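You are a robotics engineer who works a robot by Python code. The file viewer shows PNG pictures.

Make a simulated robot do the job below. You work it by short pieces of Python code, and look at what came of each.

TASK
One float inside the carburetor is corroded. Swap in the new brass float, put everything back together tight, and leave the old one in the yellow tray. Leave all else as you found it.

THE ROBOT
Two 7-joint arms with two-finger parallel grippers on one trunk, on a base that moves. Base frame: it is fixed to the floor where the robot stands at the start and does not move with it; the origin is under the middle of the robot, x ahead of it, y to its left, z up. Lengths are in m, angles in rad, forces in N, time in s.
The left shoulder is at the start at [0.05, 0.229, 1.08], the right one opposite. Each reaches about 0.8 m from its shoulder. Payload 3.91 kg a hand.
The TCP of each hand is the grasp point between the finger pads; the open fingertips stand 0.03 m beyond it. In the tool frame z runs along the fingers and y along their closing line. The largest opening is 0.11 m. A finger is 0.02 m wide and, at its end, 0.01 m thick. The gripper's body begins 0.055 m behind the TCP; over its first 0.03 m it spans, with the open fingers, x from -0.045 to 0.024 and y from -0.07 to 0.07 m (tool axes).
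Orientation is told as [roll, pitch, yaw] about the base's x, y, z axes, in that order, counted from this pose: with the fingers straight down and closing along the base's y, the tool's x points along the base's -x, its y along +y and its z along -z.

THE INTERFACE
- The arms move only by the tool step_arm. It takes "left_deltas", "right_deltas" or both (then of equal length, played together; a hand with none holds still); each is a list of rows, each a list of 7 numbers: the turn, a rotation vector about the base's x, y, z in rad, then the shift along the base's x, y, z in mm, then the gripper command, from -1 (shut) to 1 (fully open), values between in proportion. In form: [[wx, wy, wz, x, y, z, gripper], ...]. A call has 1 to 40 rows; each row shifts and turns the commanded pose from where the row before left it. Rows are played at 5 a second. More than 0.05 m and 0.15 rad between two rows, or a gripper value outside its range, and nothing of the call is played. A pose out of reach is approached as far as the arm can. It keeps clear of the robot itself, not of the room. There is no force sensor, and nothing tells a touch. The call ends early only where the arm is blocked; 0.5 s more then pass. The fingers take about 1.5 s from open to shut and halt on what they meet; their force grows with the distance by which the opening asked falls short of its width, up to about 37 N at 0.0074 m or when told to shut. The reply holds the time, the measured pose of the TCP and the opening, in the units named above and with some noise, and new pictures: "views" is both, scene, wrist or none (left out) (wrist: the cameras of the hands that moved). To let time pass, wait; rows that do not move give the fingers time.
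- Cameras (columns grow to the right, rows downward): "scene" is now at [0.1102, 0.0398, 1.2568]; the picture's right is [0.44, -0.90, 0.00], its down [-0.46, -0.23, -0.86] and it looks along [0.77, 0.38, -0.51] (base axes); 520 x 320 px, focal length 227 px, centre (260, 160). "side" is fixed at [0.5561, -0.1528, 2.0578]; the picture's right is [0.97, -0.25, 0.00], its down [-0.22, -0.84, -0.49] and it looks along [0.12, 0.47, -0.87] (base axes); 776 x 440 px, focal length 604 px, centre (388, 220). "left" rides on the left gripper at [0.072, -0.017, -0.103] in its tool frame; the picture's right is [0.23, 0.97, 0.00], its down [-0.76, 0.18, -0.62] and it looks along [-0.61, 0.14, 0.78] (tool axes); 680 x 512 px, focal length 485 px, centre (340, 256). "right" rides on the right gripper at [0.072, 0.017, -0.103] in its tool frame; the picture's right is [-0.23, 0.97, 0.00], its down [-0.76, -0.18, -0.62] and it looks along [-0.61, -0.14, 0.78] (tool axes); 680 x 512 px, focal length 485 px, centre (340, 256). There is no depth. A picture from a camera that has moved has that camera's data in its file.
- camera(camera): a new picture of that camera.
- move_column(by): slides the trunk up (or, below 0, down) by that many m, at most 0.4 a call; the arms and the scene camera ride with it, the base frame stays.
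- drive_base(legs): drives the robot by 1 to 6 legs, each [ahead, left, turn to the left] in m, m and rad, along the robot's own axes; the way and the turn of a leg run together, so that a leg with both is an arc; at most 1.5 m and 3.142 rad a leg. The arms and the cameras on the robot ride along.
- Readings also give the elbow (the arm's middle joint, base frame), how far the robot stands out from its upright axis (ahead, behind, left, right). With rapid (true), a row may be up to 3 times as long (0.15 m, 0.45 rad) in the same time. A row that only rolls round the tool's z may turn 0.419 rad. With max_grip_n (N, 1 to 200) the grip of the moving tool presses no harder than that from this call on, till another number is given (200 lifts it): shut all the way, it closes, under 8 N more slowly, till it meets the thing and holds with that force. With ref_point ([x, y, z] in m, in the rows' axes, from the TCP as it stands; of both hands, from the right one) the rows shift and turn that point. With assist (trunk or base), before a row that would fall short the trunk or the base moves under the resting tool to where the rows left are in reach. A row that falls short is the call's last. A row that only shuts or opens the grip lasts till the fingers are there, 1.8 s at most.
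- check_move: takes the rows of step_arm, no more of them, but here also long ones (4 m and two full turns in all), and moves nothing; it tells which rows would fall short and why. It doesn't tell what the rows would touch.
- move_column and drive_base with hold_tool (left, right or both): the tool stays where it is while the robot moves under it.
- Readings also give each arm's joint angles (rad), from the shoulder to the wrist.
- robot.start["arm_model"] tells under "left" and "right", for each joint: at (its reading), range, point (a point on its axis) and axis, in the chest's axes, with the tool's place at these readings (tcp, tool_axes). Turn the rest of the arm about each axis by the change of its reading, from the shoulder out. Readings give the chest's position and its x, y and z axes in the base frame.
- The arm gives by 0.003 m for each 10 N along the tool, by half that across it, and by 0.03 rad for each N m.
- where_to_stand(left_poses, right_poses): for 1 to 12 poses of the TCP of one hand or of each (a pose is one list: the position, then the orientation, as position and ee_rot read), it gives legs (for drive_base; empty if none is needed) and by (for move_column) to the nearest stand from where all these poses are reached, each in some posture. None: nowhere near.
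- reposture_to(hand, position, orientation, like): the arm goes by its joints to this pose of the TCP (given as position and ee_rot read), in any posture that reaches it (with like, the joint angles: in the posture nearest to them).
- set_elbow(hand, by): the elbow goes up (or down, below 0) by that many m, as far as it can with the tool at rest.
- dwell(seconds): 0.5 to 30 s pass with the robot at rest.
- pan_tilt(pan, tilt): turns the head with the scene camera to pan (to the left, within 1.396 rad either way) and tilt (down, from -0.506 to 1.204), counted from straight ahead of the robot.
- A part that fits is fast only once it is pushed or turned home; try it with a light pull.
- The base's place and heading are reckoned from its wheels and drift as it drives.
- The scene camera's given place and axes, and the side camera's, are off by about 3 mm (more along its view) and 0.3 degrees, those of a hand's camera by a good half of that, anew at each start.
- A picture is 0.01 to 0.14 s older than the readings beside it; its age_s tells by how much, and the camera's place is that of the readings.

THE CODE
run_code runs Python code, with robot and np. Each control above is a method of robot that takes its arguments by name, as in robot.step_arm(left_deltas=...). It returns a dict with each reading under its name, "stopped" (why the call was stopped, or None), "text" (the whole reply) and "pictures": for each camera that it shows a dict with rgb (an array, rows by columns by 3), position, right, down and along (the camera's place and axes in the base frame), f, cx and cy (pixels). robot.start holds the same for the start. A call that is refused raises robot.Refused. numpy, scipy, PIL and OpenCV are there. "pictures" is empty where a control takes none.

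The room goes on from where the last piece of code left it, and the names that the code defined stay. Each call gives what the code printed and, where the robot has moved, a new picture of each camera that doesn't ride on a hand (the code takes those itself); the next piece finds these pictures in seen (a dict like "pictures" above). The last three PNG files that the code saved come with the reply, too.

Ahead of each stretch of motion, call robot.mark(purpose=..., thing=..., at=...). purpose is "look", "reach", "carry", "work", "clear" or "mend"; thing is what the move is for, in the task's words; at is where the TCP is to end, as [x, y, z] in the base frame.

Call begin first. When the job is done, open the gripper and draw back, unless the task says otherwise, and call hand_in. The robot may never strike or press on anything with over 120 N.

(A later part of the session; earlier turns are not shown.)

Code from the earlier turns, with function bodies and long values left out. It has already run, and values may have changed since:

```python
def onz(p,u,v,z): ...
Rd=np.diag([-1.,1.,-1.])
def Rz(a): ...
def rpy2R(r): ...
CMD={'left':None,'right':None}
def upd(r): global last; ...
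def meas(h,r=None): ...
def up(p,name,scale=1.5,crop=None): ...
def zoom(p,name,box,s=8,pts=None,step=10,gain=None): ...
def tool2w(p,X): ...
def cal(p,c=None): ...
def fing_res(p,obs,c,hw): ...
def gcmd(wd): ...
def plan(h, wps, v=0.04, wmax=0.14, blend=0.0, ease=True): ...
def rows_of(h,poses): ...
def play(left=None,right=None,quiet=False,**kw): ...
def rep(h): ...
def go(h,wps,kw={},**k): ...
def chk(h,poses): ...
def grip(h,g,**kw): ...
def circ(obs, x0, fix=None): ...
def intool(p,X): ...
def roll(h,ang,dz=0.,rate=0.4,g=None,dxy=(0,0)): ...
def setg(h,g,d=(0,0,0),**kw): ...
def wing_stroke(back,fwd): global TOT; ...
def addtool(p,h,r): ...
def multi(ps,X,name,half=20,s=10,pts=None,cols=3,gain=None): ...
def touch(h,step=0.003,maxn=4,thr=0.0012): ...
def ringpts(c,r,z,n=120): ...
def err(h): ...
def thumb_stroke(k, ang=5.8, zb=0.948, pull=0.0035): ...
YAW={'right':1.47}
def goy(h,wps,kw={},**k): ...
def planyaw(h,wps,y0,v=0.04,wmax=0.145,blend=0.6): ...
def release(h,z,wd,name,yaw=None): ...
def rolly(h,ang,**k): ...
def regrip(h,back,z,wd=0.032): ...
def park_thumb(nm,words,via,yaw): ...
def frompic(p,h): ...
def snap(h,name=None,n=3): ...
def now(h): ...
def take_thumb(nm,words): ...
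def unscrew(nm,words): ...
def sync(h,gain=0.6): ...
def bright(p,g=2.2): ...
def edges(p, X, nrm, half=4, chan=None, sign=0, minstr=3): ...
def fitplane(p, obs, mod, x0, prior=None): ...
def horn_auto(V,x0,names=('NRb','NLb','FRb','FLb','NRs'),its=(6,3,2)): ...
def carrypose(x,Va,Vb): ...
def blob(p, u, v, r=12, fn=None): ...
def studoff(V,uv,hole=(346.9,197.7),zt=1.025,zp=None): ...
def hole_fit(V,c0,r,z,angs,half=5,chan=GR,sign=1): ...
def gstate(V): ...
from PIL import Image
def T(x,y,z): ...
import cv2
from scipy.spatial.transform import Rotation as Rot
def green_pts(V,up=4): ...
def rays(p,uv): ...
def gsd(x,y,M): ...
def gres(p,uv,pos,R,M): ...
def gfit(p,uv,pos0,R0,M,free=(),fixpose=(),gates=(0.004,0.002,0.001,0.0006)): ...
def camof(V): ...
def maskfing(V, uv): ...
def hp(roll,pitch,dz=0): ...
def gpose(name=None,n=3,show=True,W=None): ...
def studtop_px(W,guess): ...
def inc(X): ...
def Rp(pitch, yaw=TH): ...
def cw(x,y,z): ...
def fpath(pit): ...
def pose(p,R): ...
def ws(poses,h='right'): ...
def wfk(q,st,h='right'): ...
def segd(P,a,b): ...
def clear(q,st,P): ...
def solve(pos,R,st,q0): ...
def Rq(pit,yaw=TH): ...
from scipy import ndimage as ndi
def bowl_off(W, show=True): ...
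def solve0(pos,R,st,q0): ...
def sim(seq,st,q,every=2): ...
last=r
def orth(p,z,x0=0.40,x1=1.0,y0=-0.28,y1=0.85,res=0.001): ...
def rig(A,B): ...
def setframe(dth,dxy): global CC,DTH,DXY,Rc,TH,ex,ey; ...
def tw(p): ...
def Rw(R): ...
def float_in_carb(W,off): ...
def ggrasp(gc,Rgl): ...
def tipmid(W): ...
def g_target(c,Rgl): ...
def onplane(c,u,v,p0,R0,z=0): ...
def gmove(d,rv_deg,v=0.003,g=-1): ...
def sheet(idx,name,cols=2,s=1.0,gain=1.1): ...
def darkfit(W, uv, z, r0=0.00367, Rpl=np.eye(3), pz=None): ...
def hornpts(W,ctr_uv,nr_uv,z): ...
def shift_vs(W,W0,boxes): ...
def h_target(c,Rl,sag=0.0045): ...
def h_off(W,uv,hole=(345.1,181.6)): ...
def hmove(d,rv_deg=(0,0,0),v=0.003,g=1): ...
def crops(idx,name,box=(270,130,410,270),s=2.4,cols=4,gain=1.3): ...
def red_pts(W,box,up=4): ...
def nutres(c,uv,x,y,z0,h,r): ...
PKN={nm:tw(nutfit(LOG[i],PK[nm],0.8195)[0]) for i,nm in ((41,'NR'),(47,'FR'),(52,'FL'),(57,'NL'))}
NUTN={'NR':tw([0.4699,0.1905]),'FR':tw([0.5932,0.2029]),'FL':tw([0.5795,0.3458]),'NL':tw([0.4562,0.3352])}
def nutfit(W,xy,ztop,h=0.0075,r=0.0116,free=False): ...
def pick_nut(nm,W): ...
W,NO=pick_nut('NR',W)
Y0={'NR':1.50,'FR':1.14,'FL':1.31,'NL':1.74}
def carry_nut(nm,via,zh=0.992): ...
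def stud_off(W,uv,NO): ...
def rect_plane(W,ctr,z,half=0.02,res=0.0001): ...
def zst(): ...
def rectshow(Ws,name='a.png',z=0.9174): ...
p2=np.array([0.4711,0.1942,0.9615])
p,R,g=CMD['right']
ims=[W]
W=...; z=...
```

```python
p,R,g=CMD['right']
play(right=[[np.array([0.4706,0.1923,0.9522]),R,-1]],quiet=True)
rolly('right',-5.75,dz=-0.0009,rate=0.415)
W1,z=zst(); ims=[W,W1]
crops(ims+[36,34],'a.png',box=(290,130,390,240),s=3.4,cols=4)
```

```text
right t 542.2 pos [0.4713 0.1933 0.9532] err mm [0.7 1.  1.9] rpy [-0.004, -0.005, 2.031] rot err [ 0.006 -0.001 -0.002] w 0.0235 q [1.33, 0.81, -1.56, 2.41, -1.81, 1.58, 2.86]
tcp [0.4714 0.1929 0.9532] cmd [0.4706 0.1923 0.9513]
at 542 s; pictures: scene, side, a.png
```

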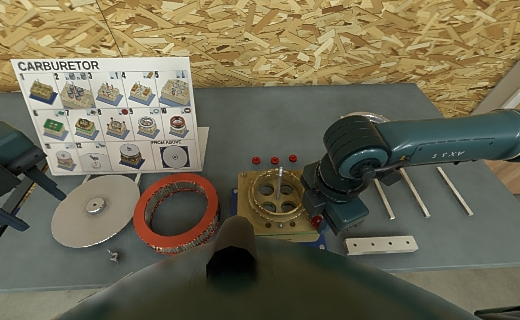

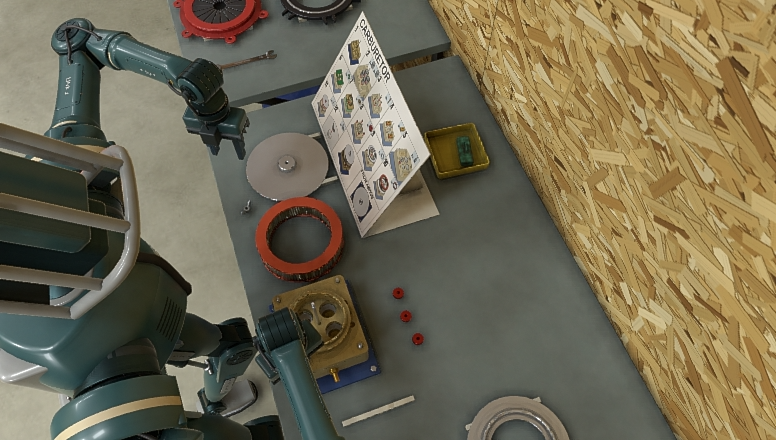

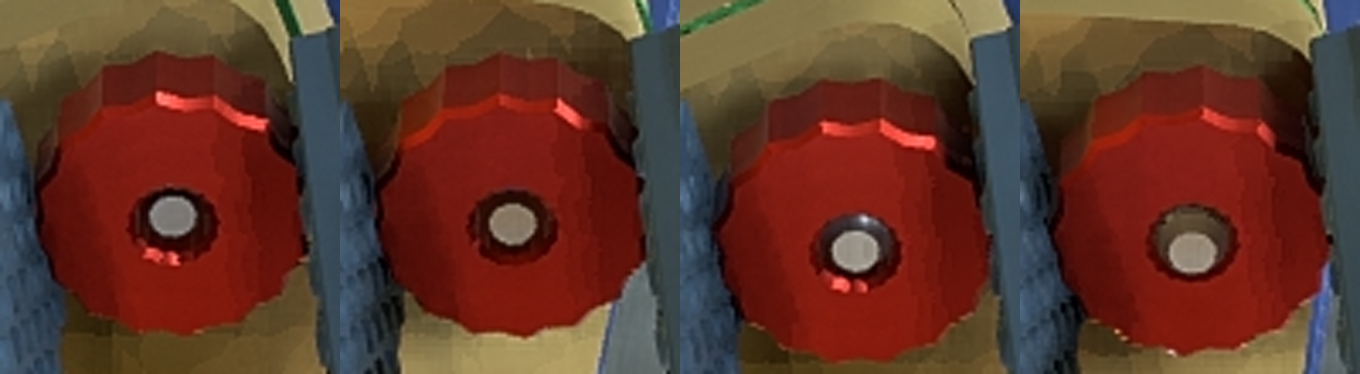

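```python
ims=[]
for k in range(2):
    regrip('right',5.75,0.9515 if k==0 else 0.9508)
    rolly('right',-5.75,dz=-0.0009,rate=0.415)
    W1,z=zst(); ims.append(W1)
crops(ims+[35,34],'a.png',box=(290,130,390,240),s=3.4,cols=4)
```

```text
right t 550.2 pos [0.4714 0.1901 0.9481] err mm [ 0.8 -2.2 -2.5] rpy [-0.005, -0.001, 2.029] rot err [ 0.003 -0.004 -0.004] w 0.0236 q [1.32, 0.81, -1.58, 2.41, -1.83, 1.57, 2.86]
tcp [0.4712 0.1908 0.9488] cmd [0.4706 0.1923 0.9506]
right t 558.3 pos [0.4713 0.1914 0.9488] err mm [ 0.7 -0.9 -1.1] rpy [-0.005, 0.003, 2.024] rot err [-0.    -0.006 -0.009] w 0.023 q [1.32, 0.81, -1.58, 2.4, -1.83, 1.57, 2.86]
tcp [0.4715 0.1915 0.9489] cmd [0.4706 0.1923 0.9499]
at 558 s; pictures: scene, side, a.png
```

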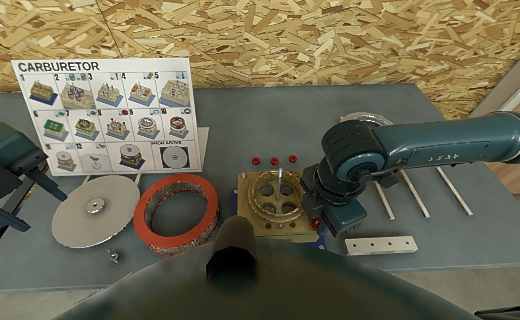

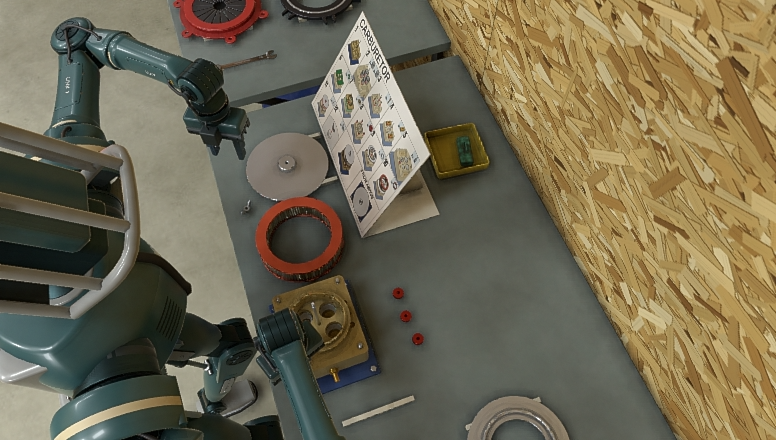

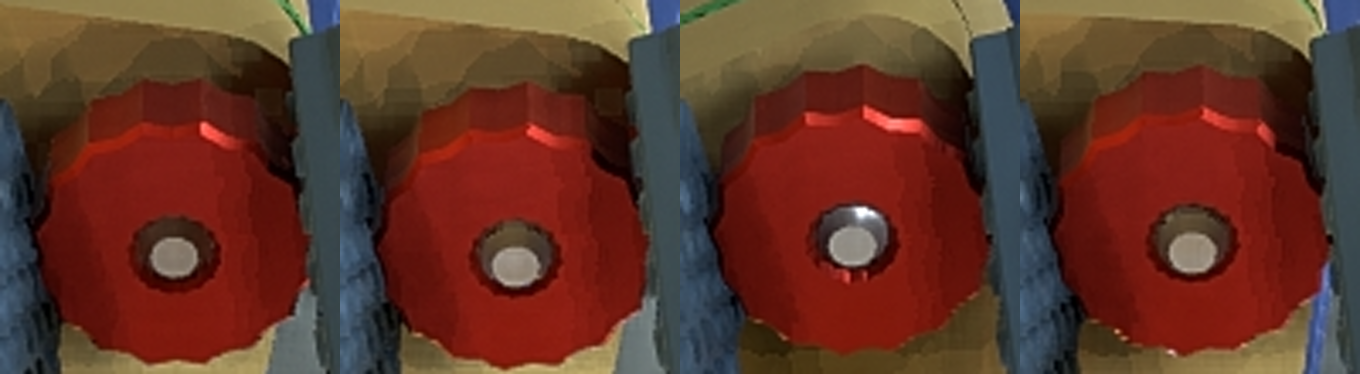

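```python
def lobes(W,dz=0.0165):
    # phase (rad, in tool frame, mod 2pi/16) of the knurl from the lower (far) rim of the top face, and the stud/hole offset
    c=cal(W); zt=W['tcp'][2]-dz
    x,e=nutfit(W,W['tcp'][:2],zt)
    a=W['rgb'].astype(np.float32); s=(a[...,0]-np.maximum(a[...,1],a[...,2]))/(a[...,0]+6)
    tx=W['R'][:,0]; base=np.arctan2(-tx[1],-tx[0])
    ang=np.linspace(-0.98,0.98,100); rr=np.linspace(0.009,0.0135,46); out=[]
    for t in ang:
        X=np.r_[x,zt]+np.outer(rr,[np.cos(base+t),np.sin(base+t),0]); D=X-np.array(c['position']); zz=D@np.array(c['along'])
        u=c['cx']+c['f']*(D@np.array(c['right']))/zz; v=c['cy']+c['f']*(D@np.array(c['down']))/zz
        out.append((ndi.map_coordinates(s,[v,u],order=1)>0.42).sum())
    out=np.array(out,float); out-=np.polyval(np.polyfit(ang,out,2),ang)
    z=(out*np.exp(1j*16*ang)).sum()
    return np.angle(z)/16,abs(z)/100
def yawlag(W):
    R=CMD['right'][1]; a=Rot.from_matrix(W['R']@R.T).as_rotvec()[2]; b=Rot.from_matrix(rpy2R(last['right_ee_rot'])@R.T).as_rotvec()[2]
    return (a+b)/2
regrip('right',3.2,0.9503)
W=snap('right',None,2); print('start',np.round(lobes(W),3),round(yawlag(W),4),W['w']); ims=[W]
tot=0
for a in (0.885,0.295,0.295,0.295,0.295,0.295):
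    rolly('right',-a,dz=-a/6283,rate=0.415,kw=dict(quiet=True)); tot+=a
    W=snap('right',None,2); ph=lobes(W); lag=yawlag(W); print(round(tot,2),np.round(ph,3),round(lag,4),W['w']); ims.append(W)
    if lag>0.014: break
crops(ims,'a.png',box=(290,130,390,240),s=3.4,cols=4)
```

```text
start [0.006 1.506] 0.0055 0.0232
0.89 [0.009 1.287] 0.003 0.0232
1.18 [0.008 1.384] 0.0029 0.0232
1.47 [0.019 1.33 ] -0.0004 0.0232
1.77 [0.035 0.911] 0.0014 0.0232
2.06 [-0.004  1.311] 0.0038 0.0232
2.36 [0.012 1.334] 0.0034 0.0232
at 567 s; pictures: scene, side, a.png
```

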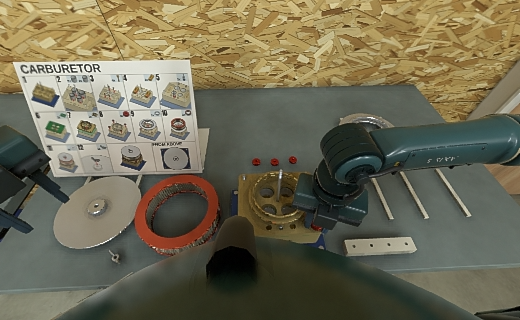

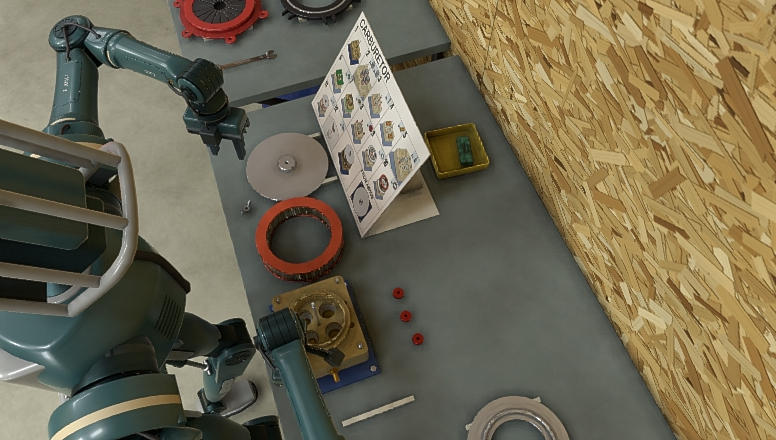

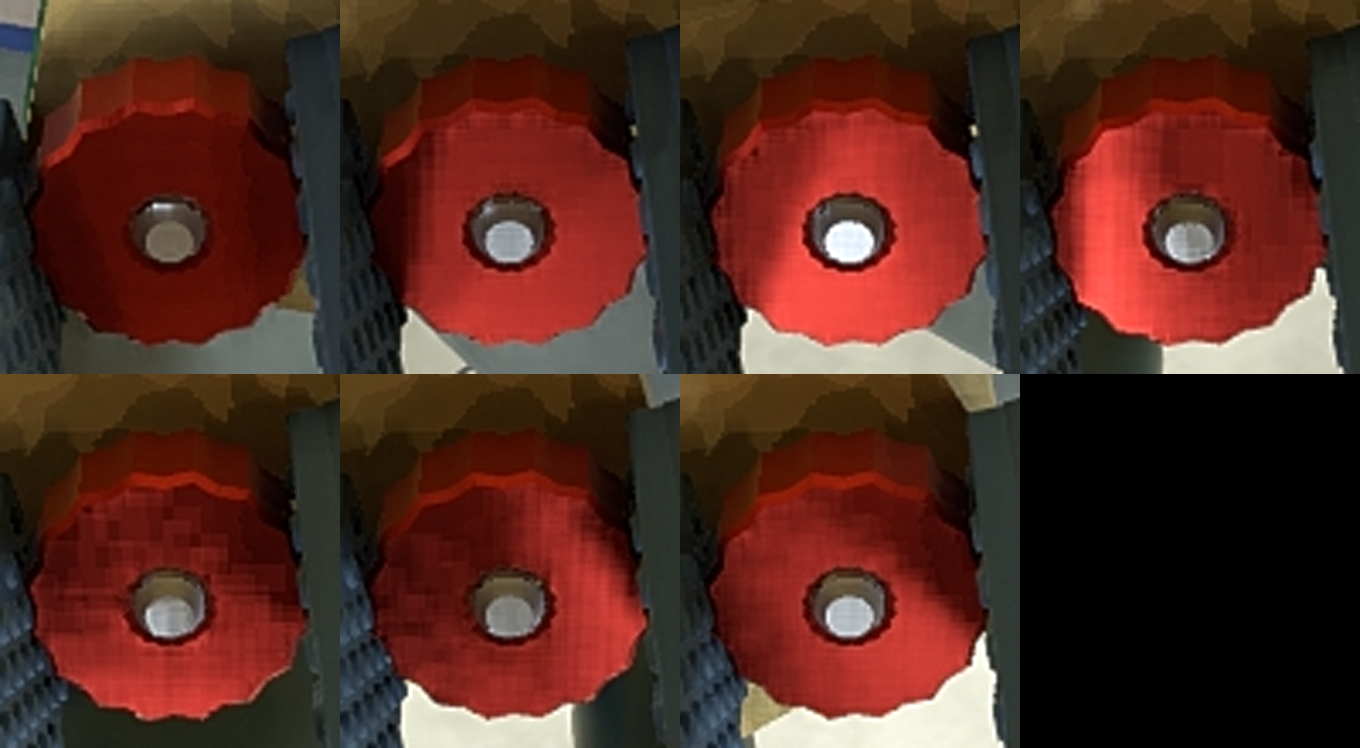

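```python
ims=[W]
for a in (0.295,0.295,0.25):
    rolly('right',-a,dz=-a/6283,rate=0.415,kw=dict(quiet=True)); tot+=a
    W=snap('right',None,2); ph=lobes(W); lag=yawlag(W); print(round(tot,2),np.round(ph,3),round(lag,4),W['w'],last['right_joint angles'][6]); ims.append(W)
    if lag>0.014: break
crops(ims+[34],'a.png',box=(315,170,365,225),s=6,cols=5)
```

```text
2.65 [0.015 1.163] 0.0031 0.0232 2.295
2.95 [0.032 1.513] 0.0065 0.0232 2.588
3.2 [0.042 1.356] 0.0117 0.0232 2.831
at 569 s; pictures: scene, side, a.png
```

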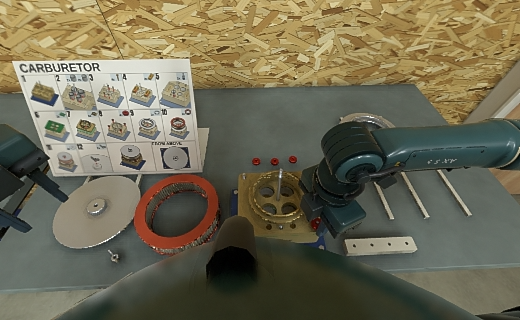

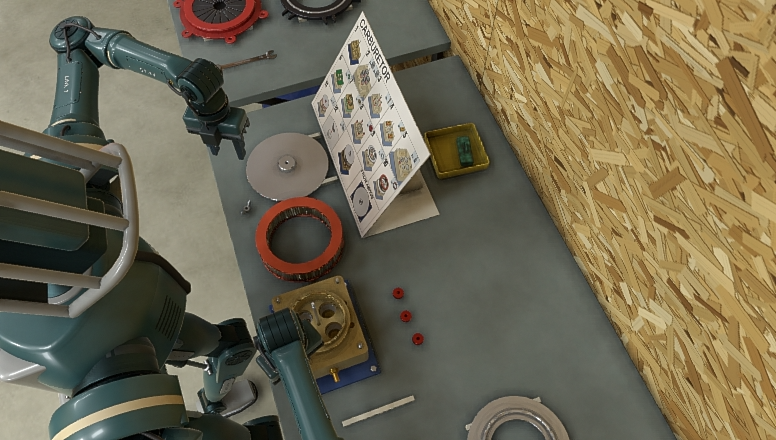

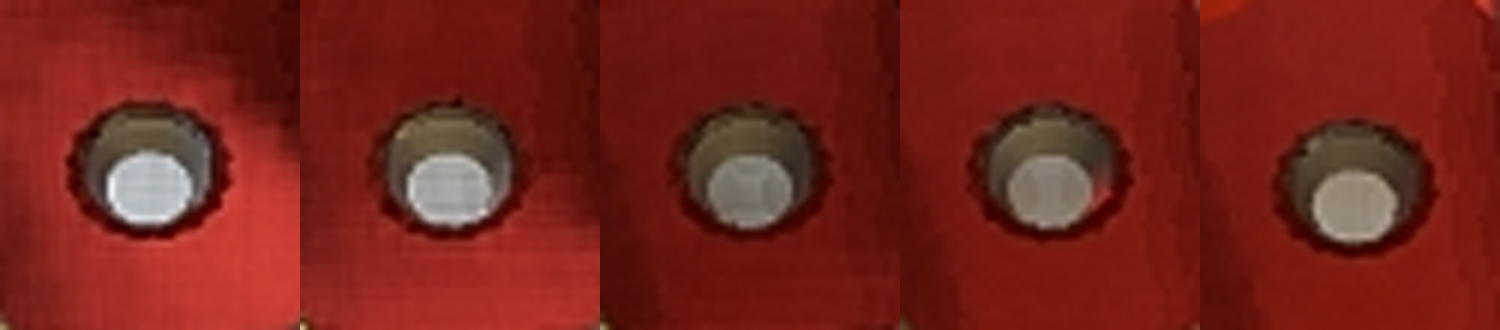

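```python
regrip('right',1.2,0.9500)
W=snap('right',None,2); print('start',np.round(lobes(W),3),round(yawlag(W),4),W['w']); ims=[W]; tot=0
for a in (0.15,0.15,0.15,0.15):
    rolly('right',-a,rate=0.415,kw=dict(quiet=True)); tot+=a
    W=snap('right',None,2); ph=lobes(W); lag=yawlag(W); print(round(tot,2),np.round(ph,3),round(lag,4),W['w'],last['right_joint angles'][6]); ims.append(W)
    if lag>0.02: break
crops(ims,'a.png',box=(290,130,390,240),s=3,cols=5)
```

```text
start [0.006 1.287] 0.0071 0.0235
0.15 [0.125 1.371] 0.0136 0.0233 1.791
0.3 [0.153 1.242] 0.0202 0.0233 1.93
at 574 s; pictures: scene, side, a.png
```

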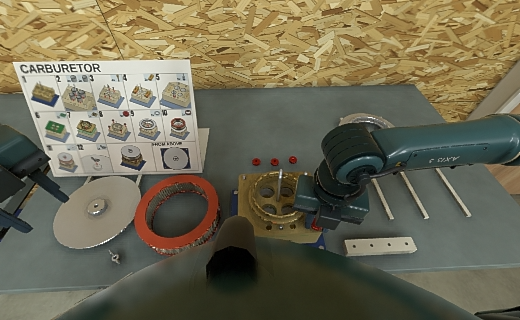

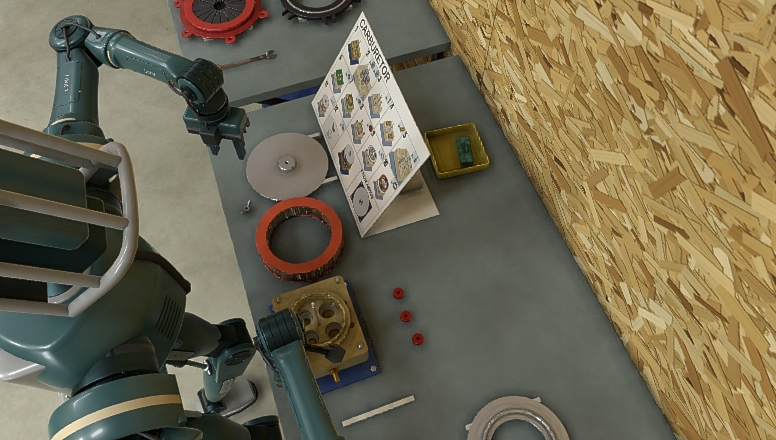

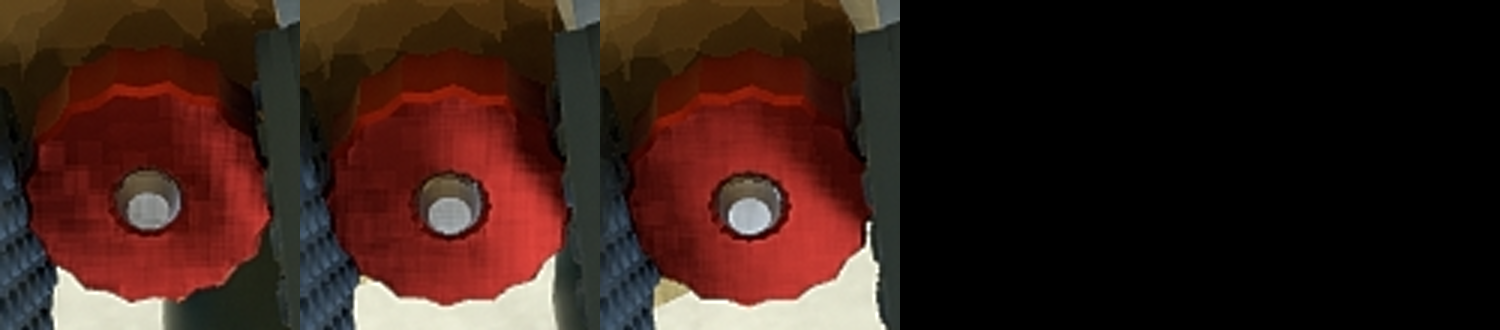

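```python
for a in (0.15,0.15):
    rolly('right',-a,rate=0.415,kw=dict(quiet=True)); tot+=a
    W=snap('right',None,2); ph=lobes(W); lag=yawlag(W); print(round(tot,2),np.round(ph,3),round(lag,4),W['w'],last['right_joint angles'][6],np.round(W['tcp']-CMD['right'][0],4)); ims.append(W)
    if lag>0.035: break
crops(ims,'a.png',box=(290,130,390,240),s=3,cols=5)
```

```text
0.45 [0.183 1.355] 0.0183 0.0233 2.082 [-0.0008  0.0016 -0.0014]
0.6 [-0.191  1.318] 0.0161 0.0233 2.231 [-0.0009  0.0008 -0.0026]
at 575 s; pictures: scene, side, a.png
```

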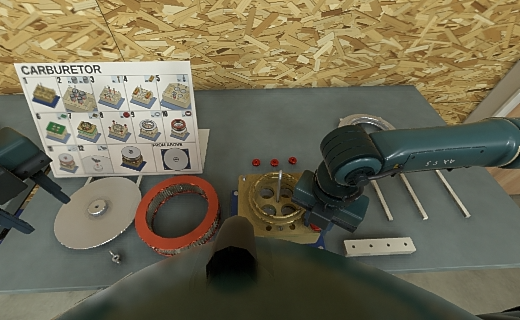

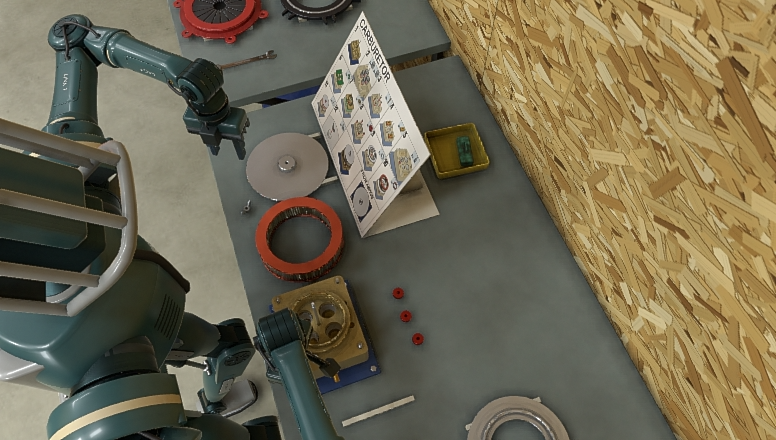

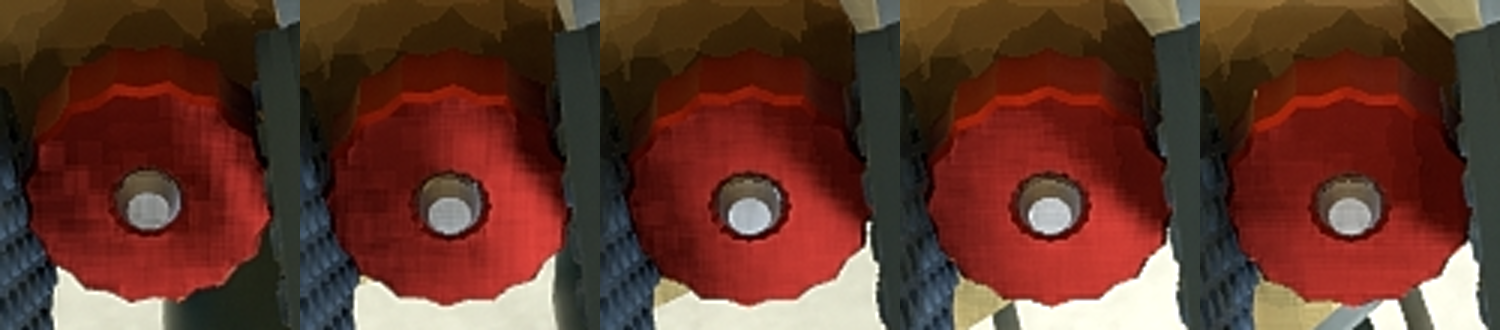

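```python
ims=[W]
for a in (0.15,0.15,0.15,0.15):
    rolly('right',-a,rate=0.415,kw=dict(quiet=True)); tot+=a
    W=snap('right',None,2); ph=lobes(W); lag=yawlag(W); print(round(tot,2),np.round(ph,3),round(lag,4),W['w'],last['right_joint angles'][6],np.round(W['tcp']-CMD['right'][0],4)); ims.append(W)
    if lag>0.028: break
crops(ims,'a.png',box=(290,130,390,240),s=3,cols=5)
crops(ims+[34],'b.png',box=(315,170,365,225),s=5,cols=6)
```

```text
0.75 [-0.193  1.338] 0.0127 0.0234 2.384 [-0.0014  0.0007 -0.0026]
0.9 [-0.178  1.424] 0.0157 0.0234 2.524 [ 0.0001  0.0002 -0.0011]
1.05 [-0.121  1.323] 0.0185 0.0236 2.676 [ 0.001  -0.0002 -0.0009]
1.2 [0.021 1.319] 0.0067 0.0237 2.838 [ 0.0005 -0.0008 -0.0005]
at 578 s; pictures: scene, side, a.png, b.png
```

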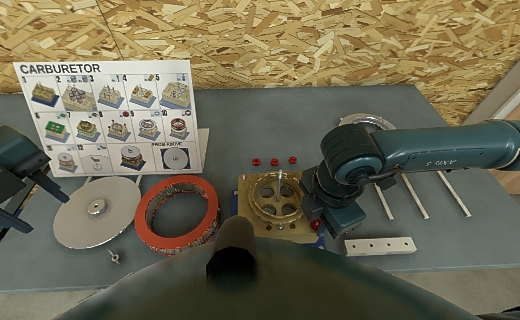

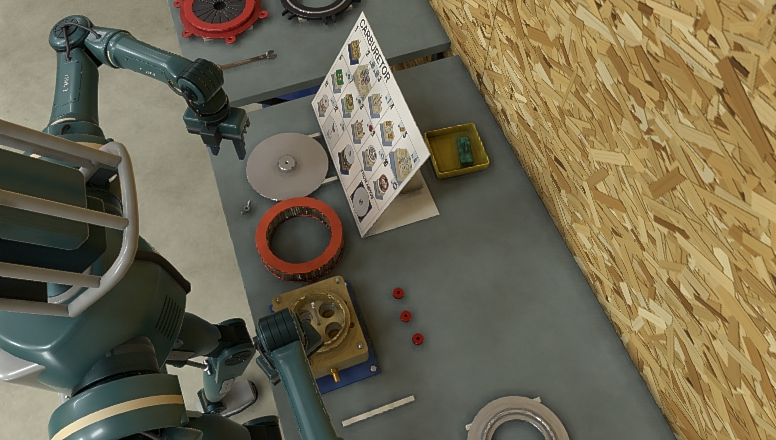

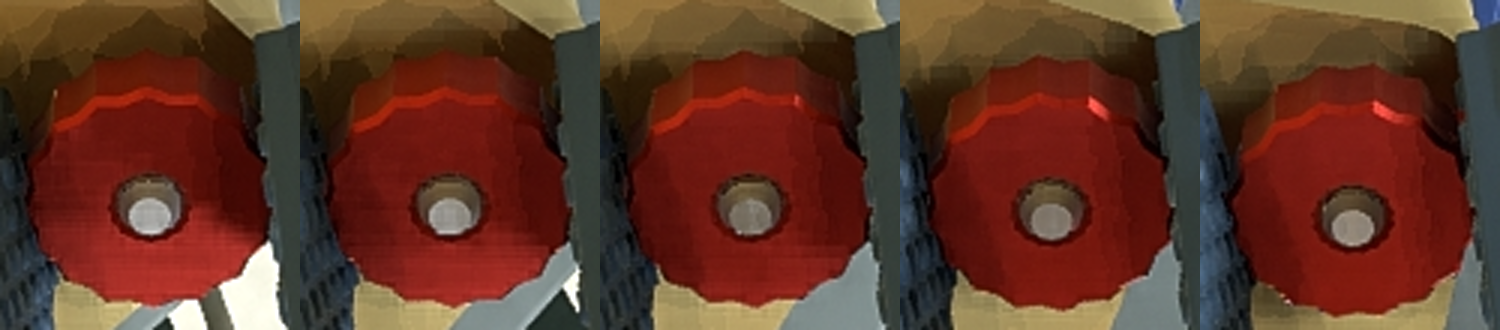

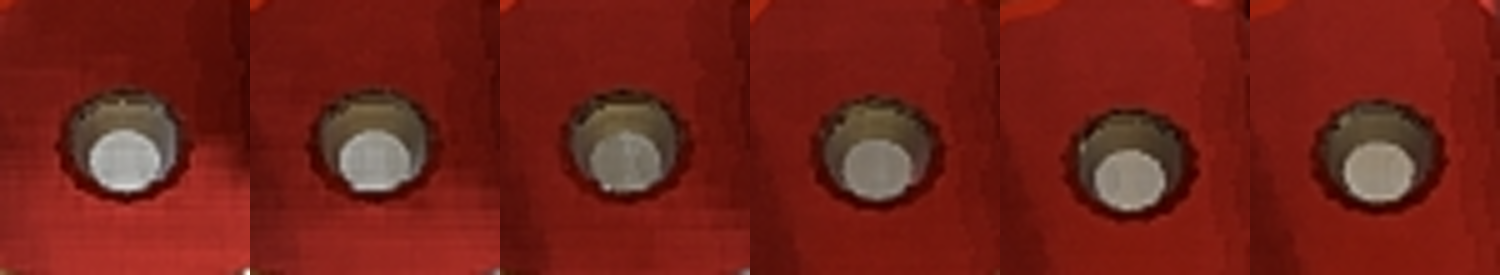

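```python
def yplan(h,pts,y0,y1,blend=0.8,hold=(0.0,0.0)):
    # pts: (pos,grip,speed); yaw runs from y0 to y1 in proportion to the way
    P=[CMD[h][0]]+[np.array(q_[0],float) for q_ in pts]
    L=np.r_[0,np.cumsum([np.linalg.norm(b-a) for a,b in zip(P,P[1:])])]
    f=np.clip((L-hold[0])/(L[-1]-hold[0]-hold[1]),0,1)
    assert np.abs(np.diff(f)).max()*abs(y1-y0)<3.0
    return plan(h,[(P[i+1],Rz(y0+(y1-y0)*f[i+1])@Rd,pts[i][1],pts[i][2]) for i in range(len(pts))],blend=blend,wmax=0.145)
def fetch_nut(nm,via,ypick):
    p,R,g=CMD['right']; g2=gcmd(0.034)
    robot.mark(purpose='clear',thing='thumb nut',at=[float(p[0]),float(p[1]),0.985])
    play(right=setg('right',g2),quiet=True)
    W0=snap('right','nut left',2)
    tg=np.r_[PKN[nm],0.873]
    pts=[(p+np.array([0,0,0.036]),g2,0.015)]+[(v,g2,0.035) for v in via]+[(tg+np.array([0,0,0.04]),g2,0.03),(tg,g2,0.012)]
    seq=yplan('right',pts,YAW['right'],ypick,hold=(0.01,0.02)); t=chk('right',seq); print(len(seq),t[:300]); assert t.startswith('every')
    robot.mark(purpose='reach',thing='thumb nut',at=[float(tg[0]),float(tg[1]),0.853])
    play(right=seq); YAW['right']=ypick
    return snap('right',nm+'2 hover',3)
def carry_nut(nm,via,zh=0.992):
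    p,R,g=CMD['right']; tg=np.r_[NUTN[nm],zh]
    pts=[(p+np.array([0,0,0.03]),-1,0.015)]+[(v,-1,0.035) for v in via]+[(tg+np.array([0,0,0.012]),-1,0.025),(tg,-1,0.008)]
    seq=yplan('right',pts,YAW['right'],Y0[nm],hold=(0.01,0.012)); t=chk('right',seq+[[np.r_[NUTN[nm],0.95],Rz(Y0[nm])@Rd,-1]]); print(len(seq),t[:300]); assert t.startswith('every')
    robot.mark(purpose='carry',thing='thumb nut',at=[float(tg[0]),float(tg[1]),0.954])
    play(right=seq); YAW['right']=Y0[nm]
    return snap('right',nm+'2 over',4)
print(YAW)
W=fetch_nut('FL',[(0.56,0.175,0.995),(0.66,0.22,0.97)],-1.0)
W,NO=pick_nut('FL',W)
if 0.022<W['w']<0.0255:
    W=carry_nut('FL',[(0.68,0.29,0.955),(0.62,0.33,1.003)])
    zoom(W,'a.png',(280,70,400,250),6,gain=1.2)
```

```text
{'right': -4.25}
27 every row is in reach
right t 585.3 pos [0.7088 0.2723 0.8686] err mm [ 1.1 -0.5 -4.4] rpy [0.001, -0.001, -0.997] rot err [-0.    -0.001  0.003] w 0.0341 q [1.31, 0.34, -1.64, 1.24, -1.76, 1.35, -1.07]
nut in tool [ 0.2 -0.1 21.3] z 0.8551479995644234 0.856
right t 587.0 pos [0.7045 0.2752 0.8561] err mm [-0.3  0.1 -1.4] rpy [0.0, -0.002, -0.999] rot err [-0.002 -0.001  0.001] w 0.0236 q [1.29, 0.33, -1.65, 1.23, -1.77, 1.33, -1.06]
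held: nut in tool [-0.   0.3 20.4] 0.0236
20 every row is in reach
right t 591.5 pos [0.5794 0.3492 0.9913] err mm [ 0.3  0.6 -0.7] rpy [0.002, 0.003, 1.309] rot err [-0.002  0.003 -0.001] w 0.0235 q [1.53, 0.27, -1.6, 1.71, -1.62, 1.54, -2.87]
at 591 s; pictures: scene, side, a.png
```

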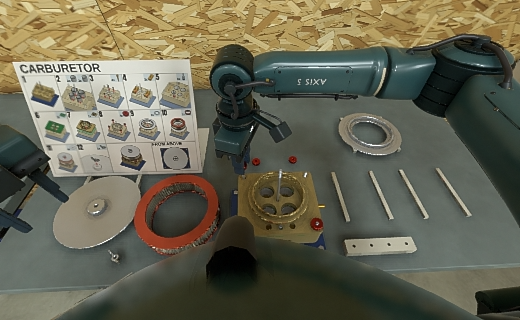

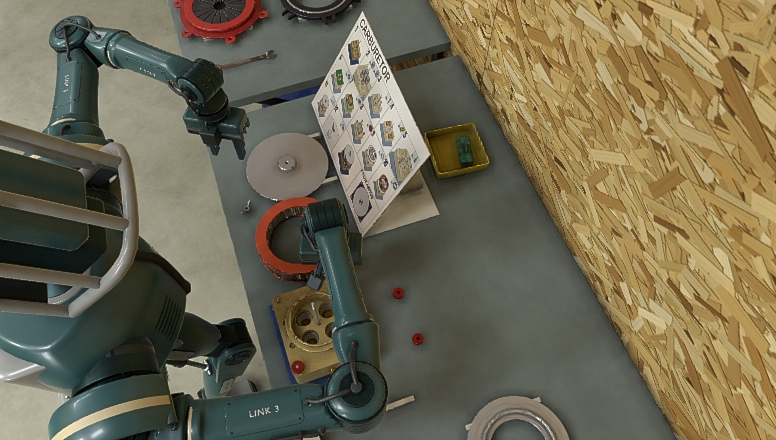

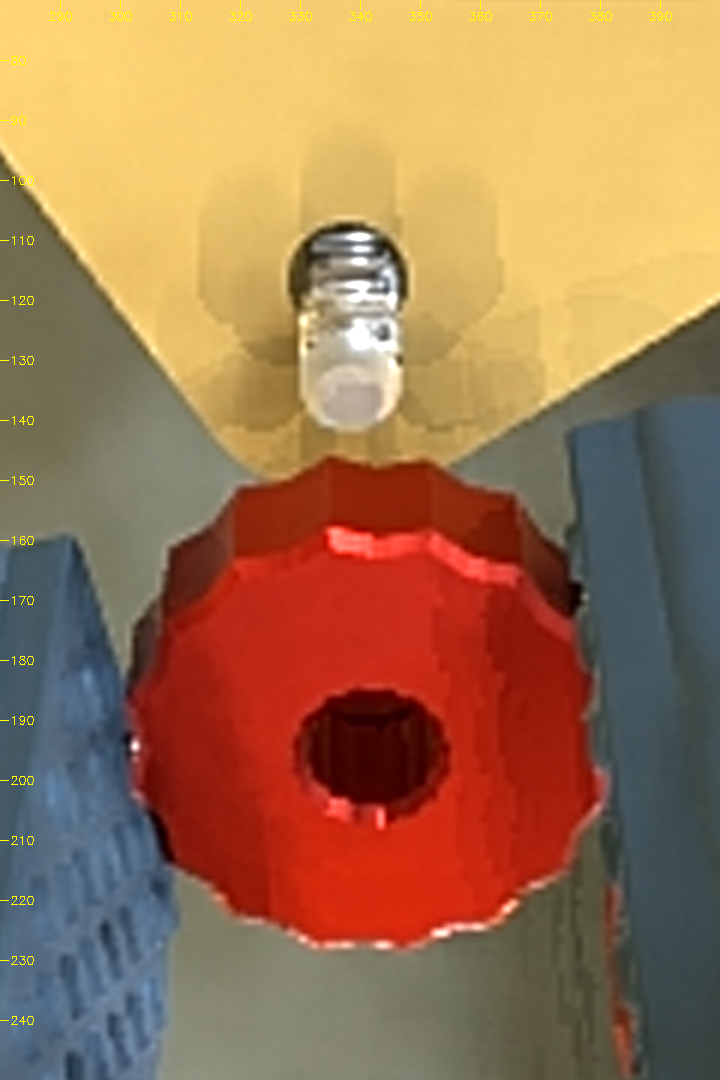

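```python
def set_on(nm,W,uv):
    c=cal(W); s=onz(c,uv[0],uv[1],0.9335)[:2]
    d=stud_off(W,uv,NO); p,R,g=CMD['right']; z=(W['tcp'][2]+last['right_position'][2])/2
    ztip=0.9468+NO[2]
    want=W['tcp'][:2]+d; want_r=0.5*(want+(np.array(last['right_position'][:2])+d))
    go('right',[(p+np.r_[d,ztip+0.0035-z],R,-1,0.006)],kw=dict(quiet=True))
    Wl,z=zst(); m=(Wl['tcp'][:2]+np.array(last['right_position'][:2]))/2
    d2=(want_r-m)*0.7; print('trim',np.round(d2*1e3,1))
    p,R,g=CMD['right']; ez=z-p[2]
    q_=lambda dz: np.r_[p[:2]+d2,ztip+dz-ez]
    play(right=[[q_(0.002),R,-1],[q_(0),R,-1],[q_(-0.002),Rz(-0.14)@R,-1],[q_(-0.003),Rz(-0.28)@R,-1],[q_(-0.004),Rz(-0.14)@R,-1],[q_(-0.004),R,-1]],quiet=True)
    W2,z=zst(); print('below tip mm',round((ztip-z)*1e3,1))
    rectshow([W,Wl,W2])
    return W2,ztip-z
W,dep=set_on('FL',W,(338.7,136.3))
```

```text
stud [0.5796 0.3478 0.9335] stud-nut mm [ 0.15 -1.38] z 0.9906119786436971 0.9913
tcp [0.5798 0.3483 0.9693] cmd [0.5793 0.3472 0.9718]
trim [-0.1 -0.3]
tcp [0.5793 0.3477 0.964 ] cmd [0.5792 0.3469 0.9657]
below tip mm 3.2
at 594 s; pictures: scene, side, a.png
```

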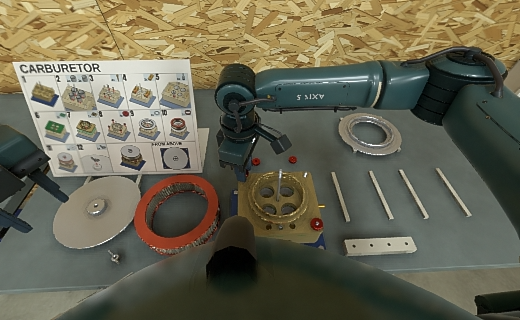

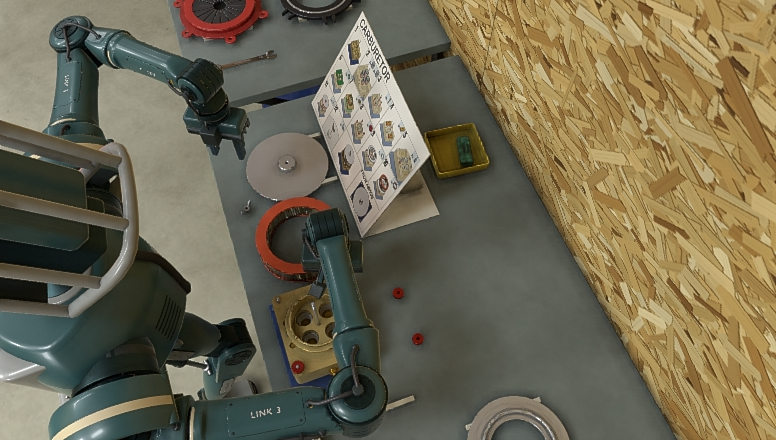

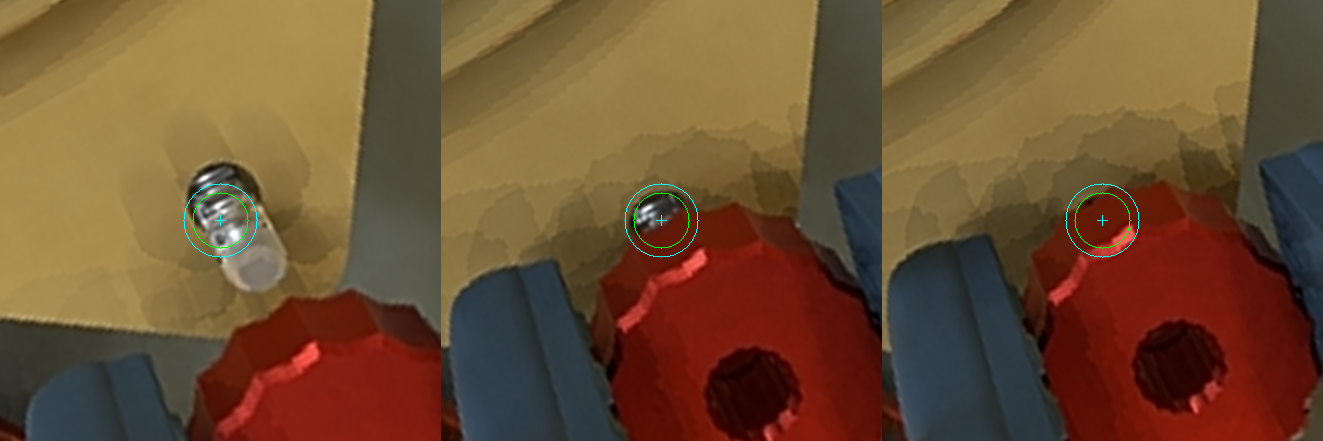

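```python
def stud_prot(W):
    # stud tip offset in the nut's bore, px (seated about +3.4, thread start about -2.8)
    a=W['rgb'][165:235,305:380].astype(np.float32); a=cv2.resize(a,None,fx=4,fy=4,interpolation=cv2.INTER_CUBIC)
    return a
def screw_down(nm,W):
    p,R,g=CMD['right']; z=(W['tcp'][2]+last['right_position'][2])/2; ez=min(z-p[2],0)
    zt=0.9358+NO[2]
    robot.mark(purpose='work',thing='thumb nut (screw on)',at=[float(p[0]),float(p[1]),0.95])
    m=(W['tcp'][:2]+np.array(last['right_position'][:2]))/2
    xy=0.5*(p[:2]+m+(W['R']@NO)[:2])
    go('right',[(np.r_[xy,zt-0.002-ez],R,-1,0.003)],kw=dict(quiet=True))
    W,z=zst(); ims=[W]
    assert z<zt+0.002,'not down'
    rolly('right',-5.75,dz=-0.0009,rate=0.415,kw=dict(quiet=True)); W,z=zst(); ims.append(W)
    for k in range(2):
        regrip('right',5.75,(0.9515 if k==0 else 0.9508)-ez*0.5)
        rolly('right',-5.75,dz=-0.0009,rate=0.415,kw=dict(quiet=True)); W,z=zst(); ims.append(W); print('lag',round(yawlag(W),4))
    crops(ims,'a.png',box=(290,130,390,240),s=3.4,cols=4)
    return ez
def snug(nm,ez,first=3.3):
    regrip('right',5.75,0.9503-ez*0.5)
    W=snap('right',None,2); ph=lobes(W)[0]; ims=[W]
    rolly('right',-first,dz=-0.0005,rate=0.415,kw=dict(quiet=True)); tot=first
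    W=snap('right',None,2); ph=lobes(W)[0]; print(tot,'phase',round(ph,3),'lag',round(yawlag(W),4)); ims.append(W); done=False
    while tot+0.295<5.76:
        rolly('right',-0.295,rate=0.415,kw=dict(quiet=True)); tot+=0.295
        W=snap('right',None,2); p2=lobes(W)[0]; slip=(p2-ph+0.05)%(2*np.pi/16)-0.05; ph=p2
        print(round(tot,2),'slip',round(slip,3),'lag',round(yawlag(W),4)); ims.append(W)
        if slip>0.22: done=True;break
    crops(ims[-4:]+[34],'b.png',box=(315,170,365,225),s=5,cols=5)
    return done
ez=screw_down('FL',W)
print(snug('FL',ez))
```

```text
tcp [0.5793 0.3462 0.9569] cmd [0.5792 0.3473 0.9558]
tcp [0.5799 0.3472 0.9557] cmd [0.5792 0.3473 0.9549]
tcp [0.5799 0.3471 0.9491] cmd [0.5792 0.3473 0.9514]
lag -0.0007
tcp [0.5801 0.348  0.9483] cmd [0.5792 0.3473 0.9507]
lag -0.0026
3.3 phase 0.053 lag 0.021
3.59 slip 0.013 lag 0.0167
3.89 slip 0.03 lag 0.0207
4.18 slip 0.106 lag 0.0205
4.48 slip 0.282 lag 0.0076
True
at 627 s; pictures: scene, side, a.png, b.png
```

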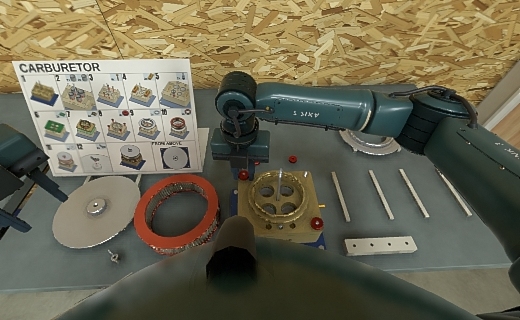

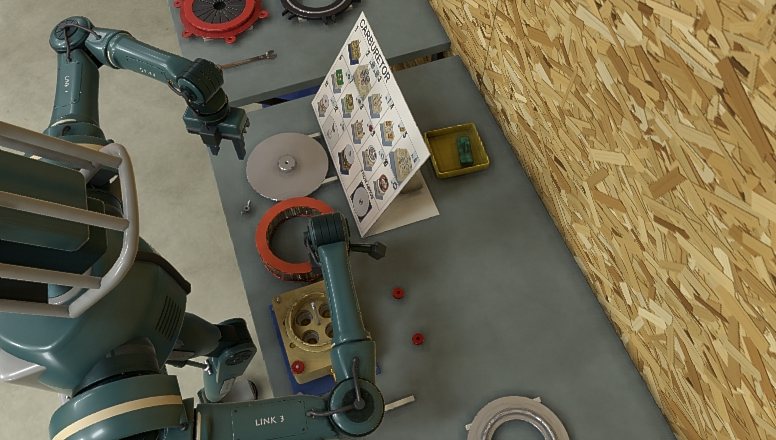

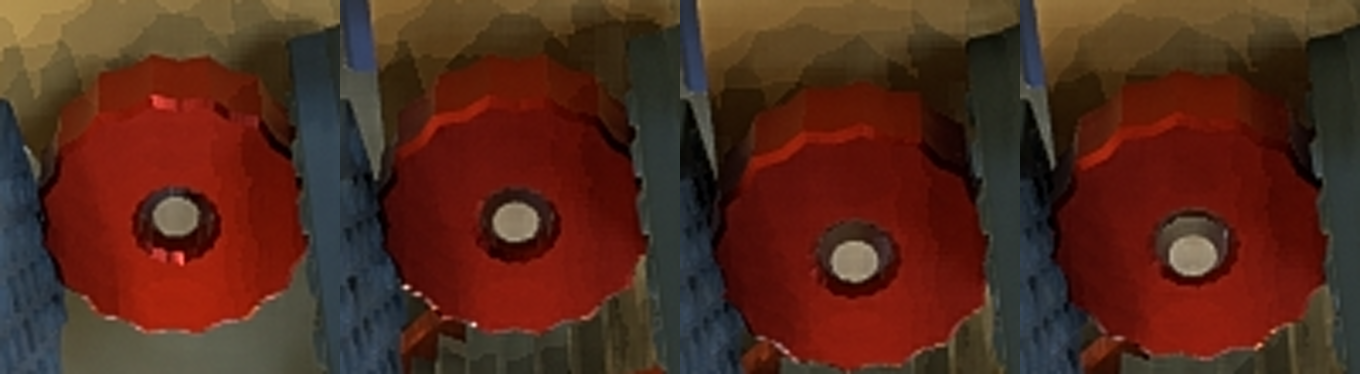

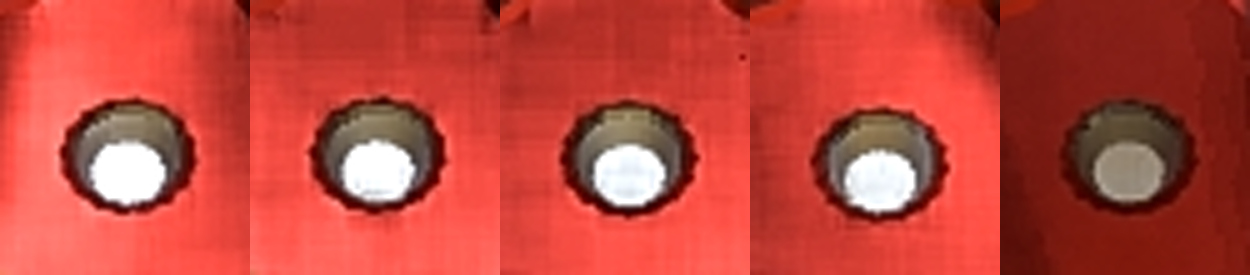

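```python
W=fetch_nut('FR',[(0.64,0.315,0.985),(0.695,0.25,0.95)],-0.9)
W,NO=pick_nut('FR',W)
if 0.022<W['w']<0.0255:
    W=carry_nut('FR',[(0.69,0.213,0.955),(0.635,0.207,1.003)])
    zoom(W,'a.png',(280,70,400,250),6,gain=1.2)
```

```text
21 every row is in reach
right t 631.7 pos [0.7188 0.2188 0.8677] err mm [ 1.8  0.1 -5.3] rpy [-0.002, 0.001, -0.903] rot err [-0.     0.002 -0.003] w 0.0345 q [1.28, 0.48, -1.57, 1.31, -1.78, 1.38, -1.25]
nut in tool [-1.8 -0.5 21.2] z 0.8550162538786712 0.8541
nut in tool [ 0.9 -0.7 20.9]
right t 634.2 pos [0.718  0.2197 0.8548] err mm [ 1.   0.5 -2.8] rpy [-0.003, 0.001, -0.895] rot err [-0.001  0.003  0.005] w 0.0237 q [1.26, 0.47, -1.58, 1.28, -1.8, 1.35, -1.26]
held: nut in tool [ 1.5  0.2 19.8] 0.0237
18 every row is in reach
right t 638.2 pos [0.5936 0.2048 0.9877] err mm [-0.1 -1.  -4.3] rpy [-0.001, -0.002, 1.138] rot err [ 0.001 -0.002 -0.002] w 0.0235 q [1.47, 0.74, -1.56, 1.98, -1.66, 1.55, -2.89]
at 638 s; pictures: scene, side, a.png
```

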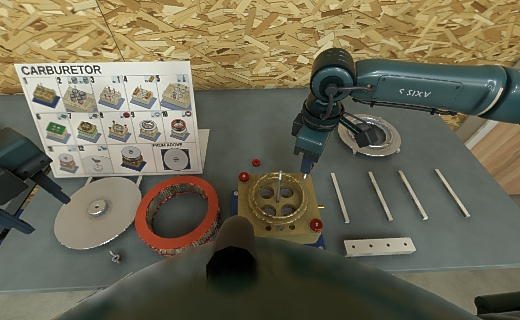

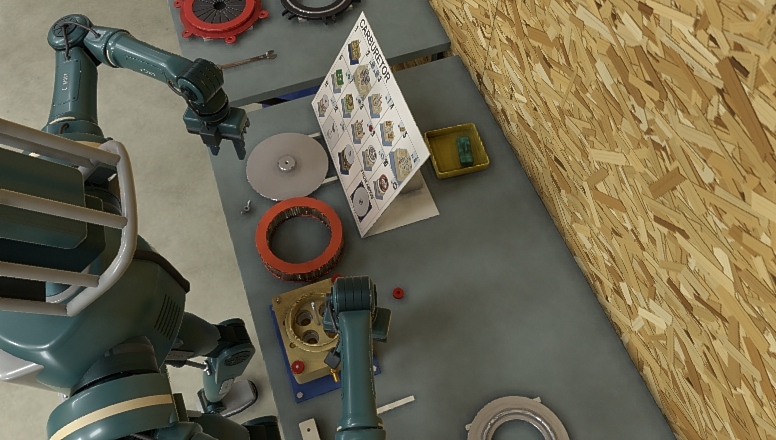

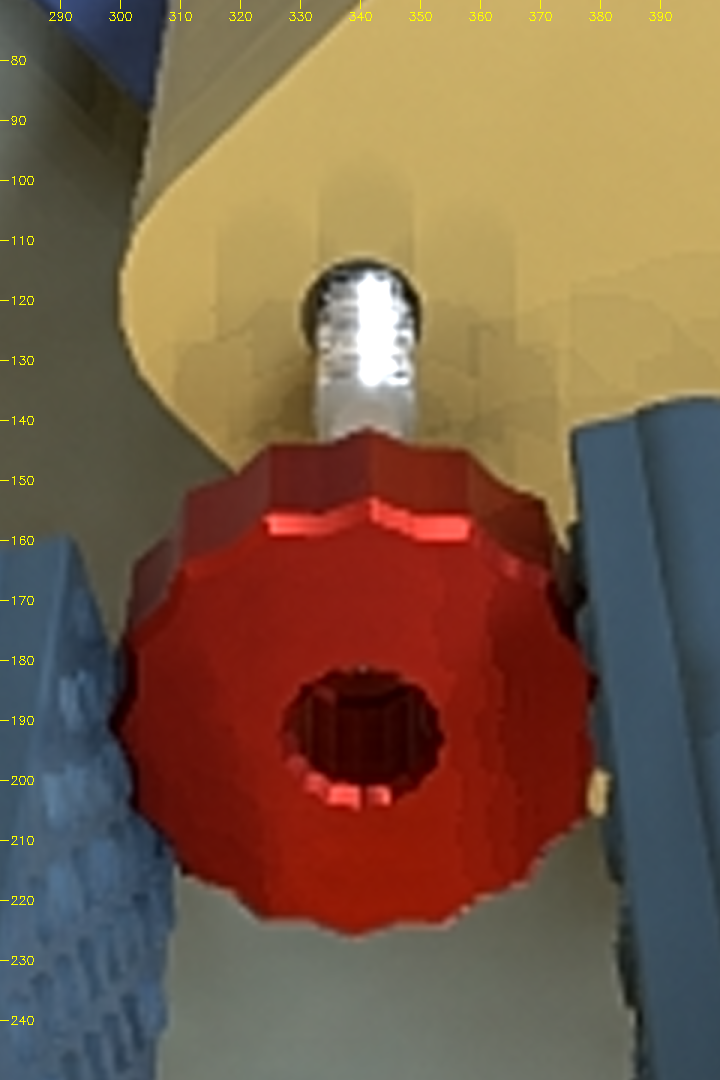

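```python
W,dep=set_on('FR',W,(340.8,141.7))
if dep>0.0026:
    ez=screw_down('FR',W)
    print(snug('FR',ez,first=4.15))
```

```text
stud [0.5944 0.2059 0.9335] stud-nut mm [0.63 1.52] z 0.9888423759995089 0.9877
tcp [0.595  0.2085 0.9702] cmd [0.5943 0.2073 0.9739]
trim [-0.2 -1.3]
tcp [0.5937 0.207  0.9627] cmd [0.5942 0.206  0.9663]
below tip mm 3.9
tcp [0.5936 0.2056 0.9545] cmd [0.5935 0.2058 0.9573]
tcp [0.5927 0.2058 0.9546] cmd [0.5935 0.2058 0.9564]
tcp [0.593  0.2056 0.9489] cmd [0.5935 0.2058 0.9524]
lag -0.0025
tcp [0.5938 0.2053 0.9476] cmd [0.5935 0.2058 0.9517]
lag 0.0004
4.15 phase -0.002 lag 0.0201
4.45 slip 0.199 lag 0.0152
4.74 slip 0.239 lag 0.0154
True
at 671 s; pictures: scene, side, a.png, b.png
```

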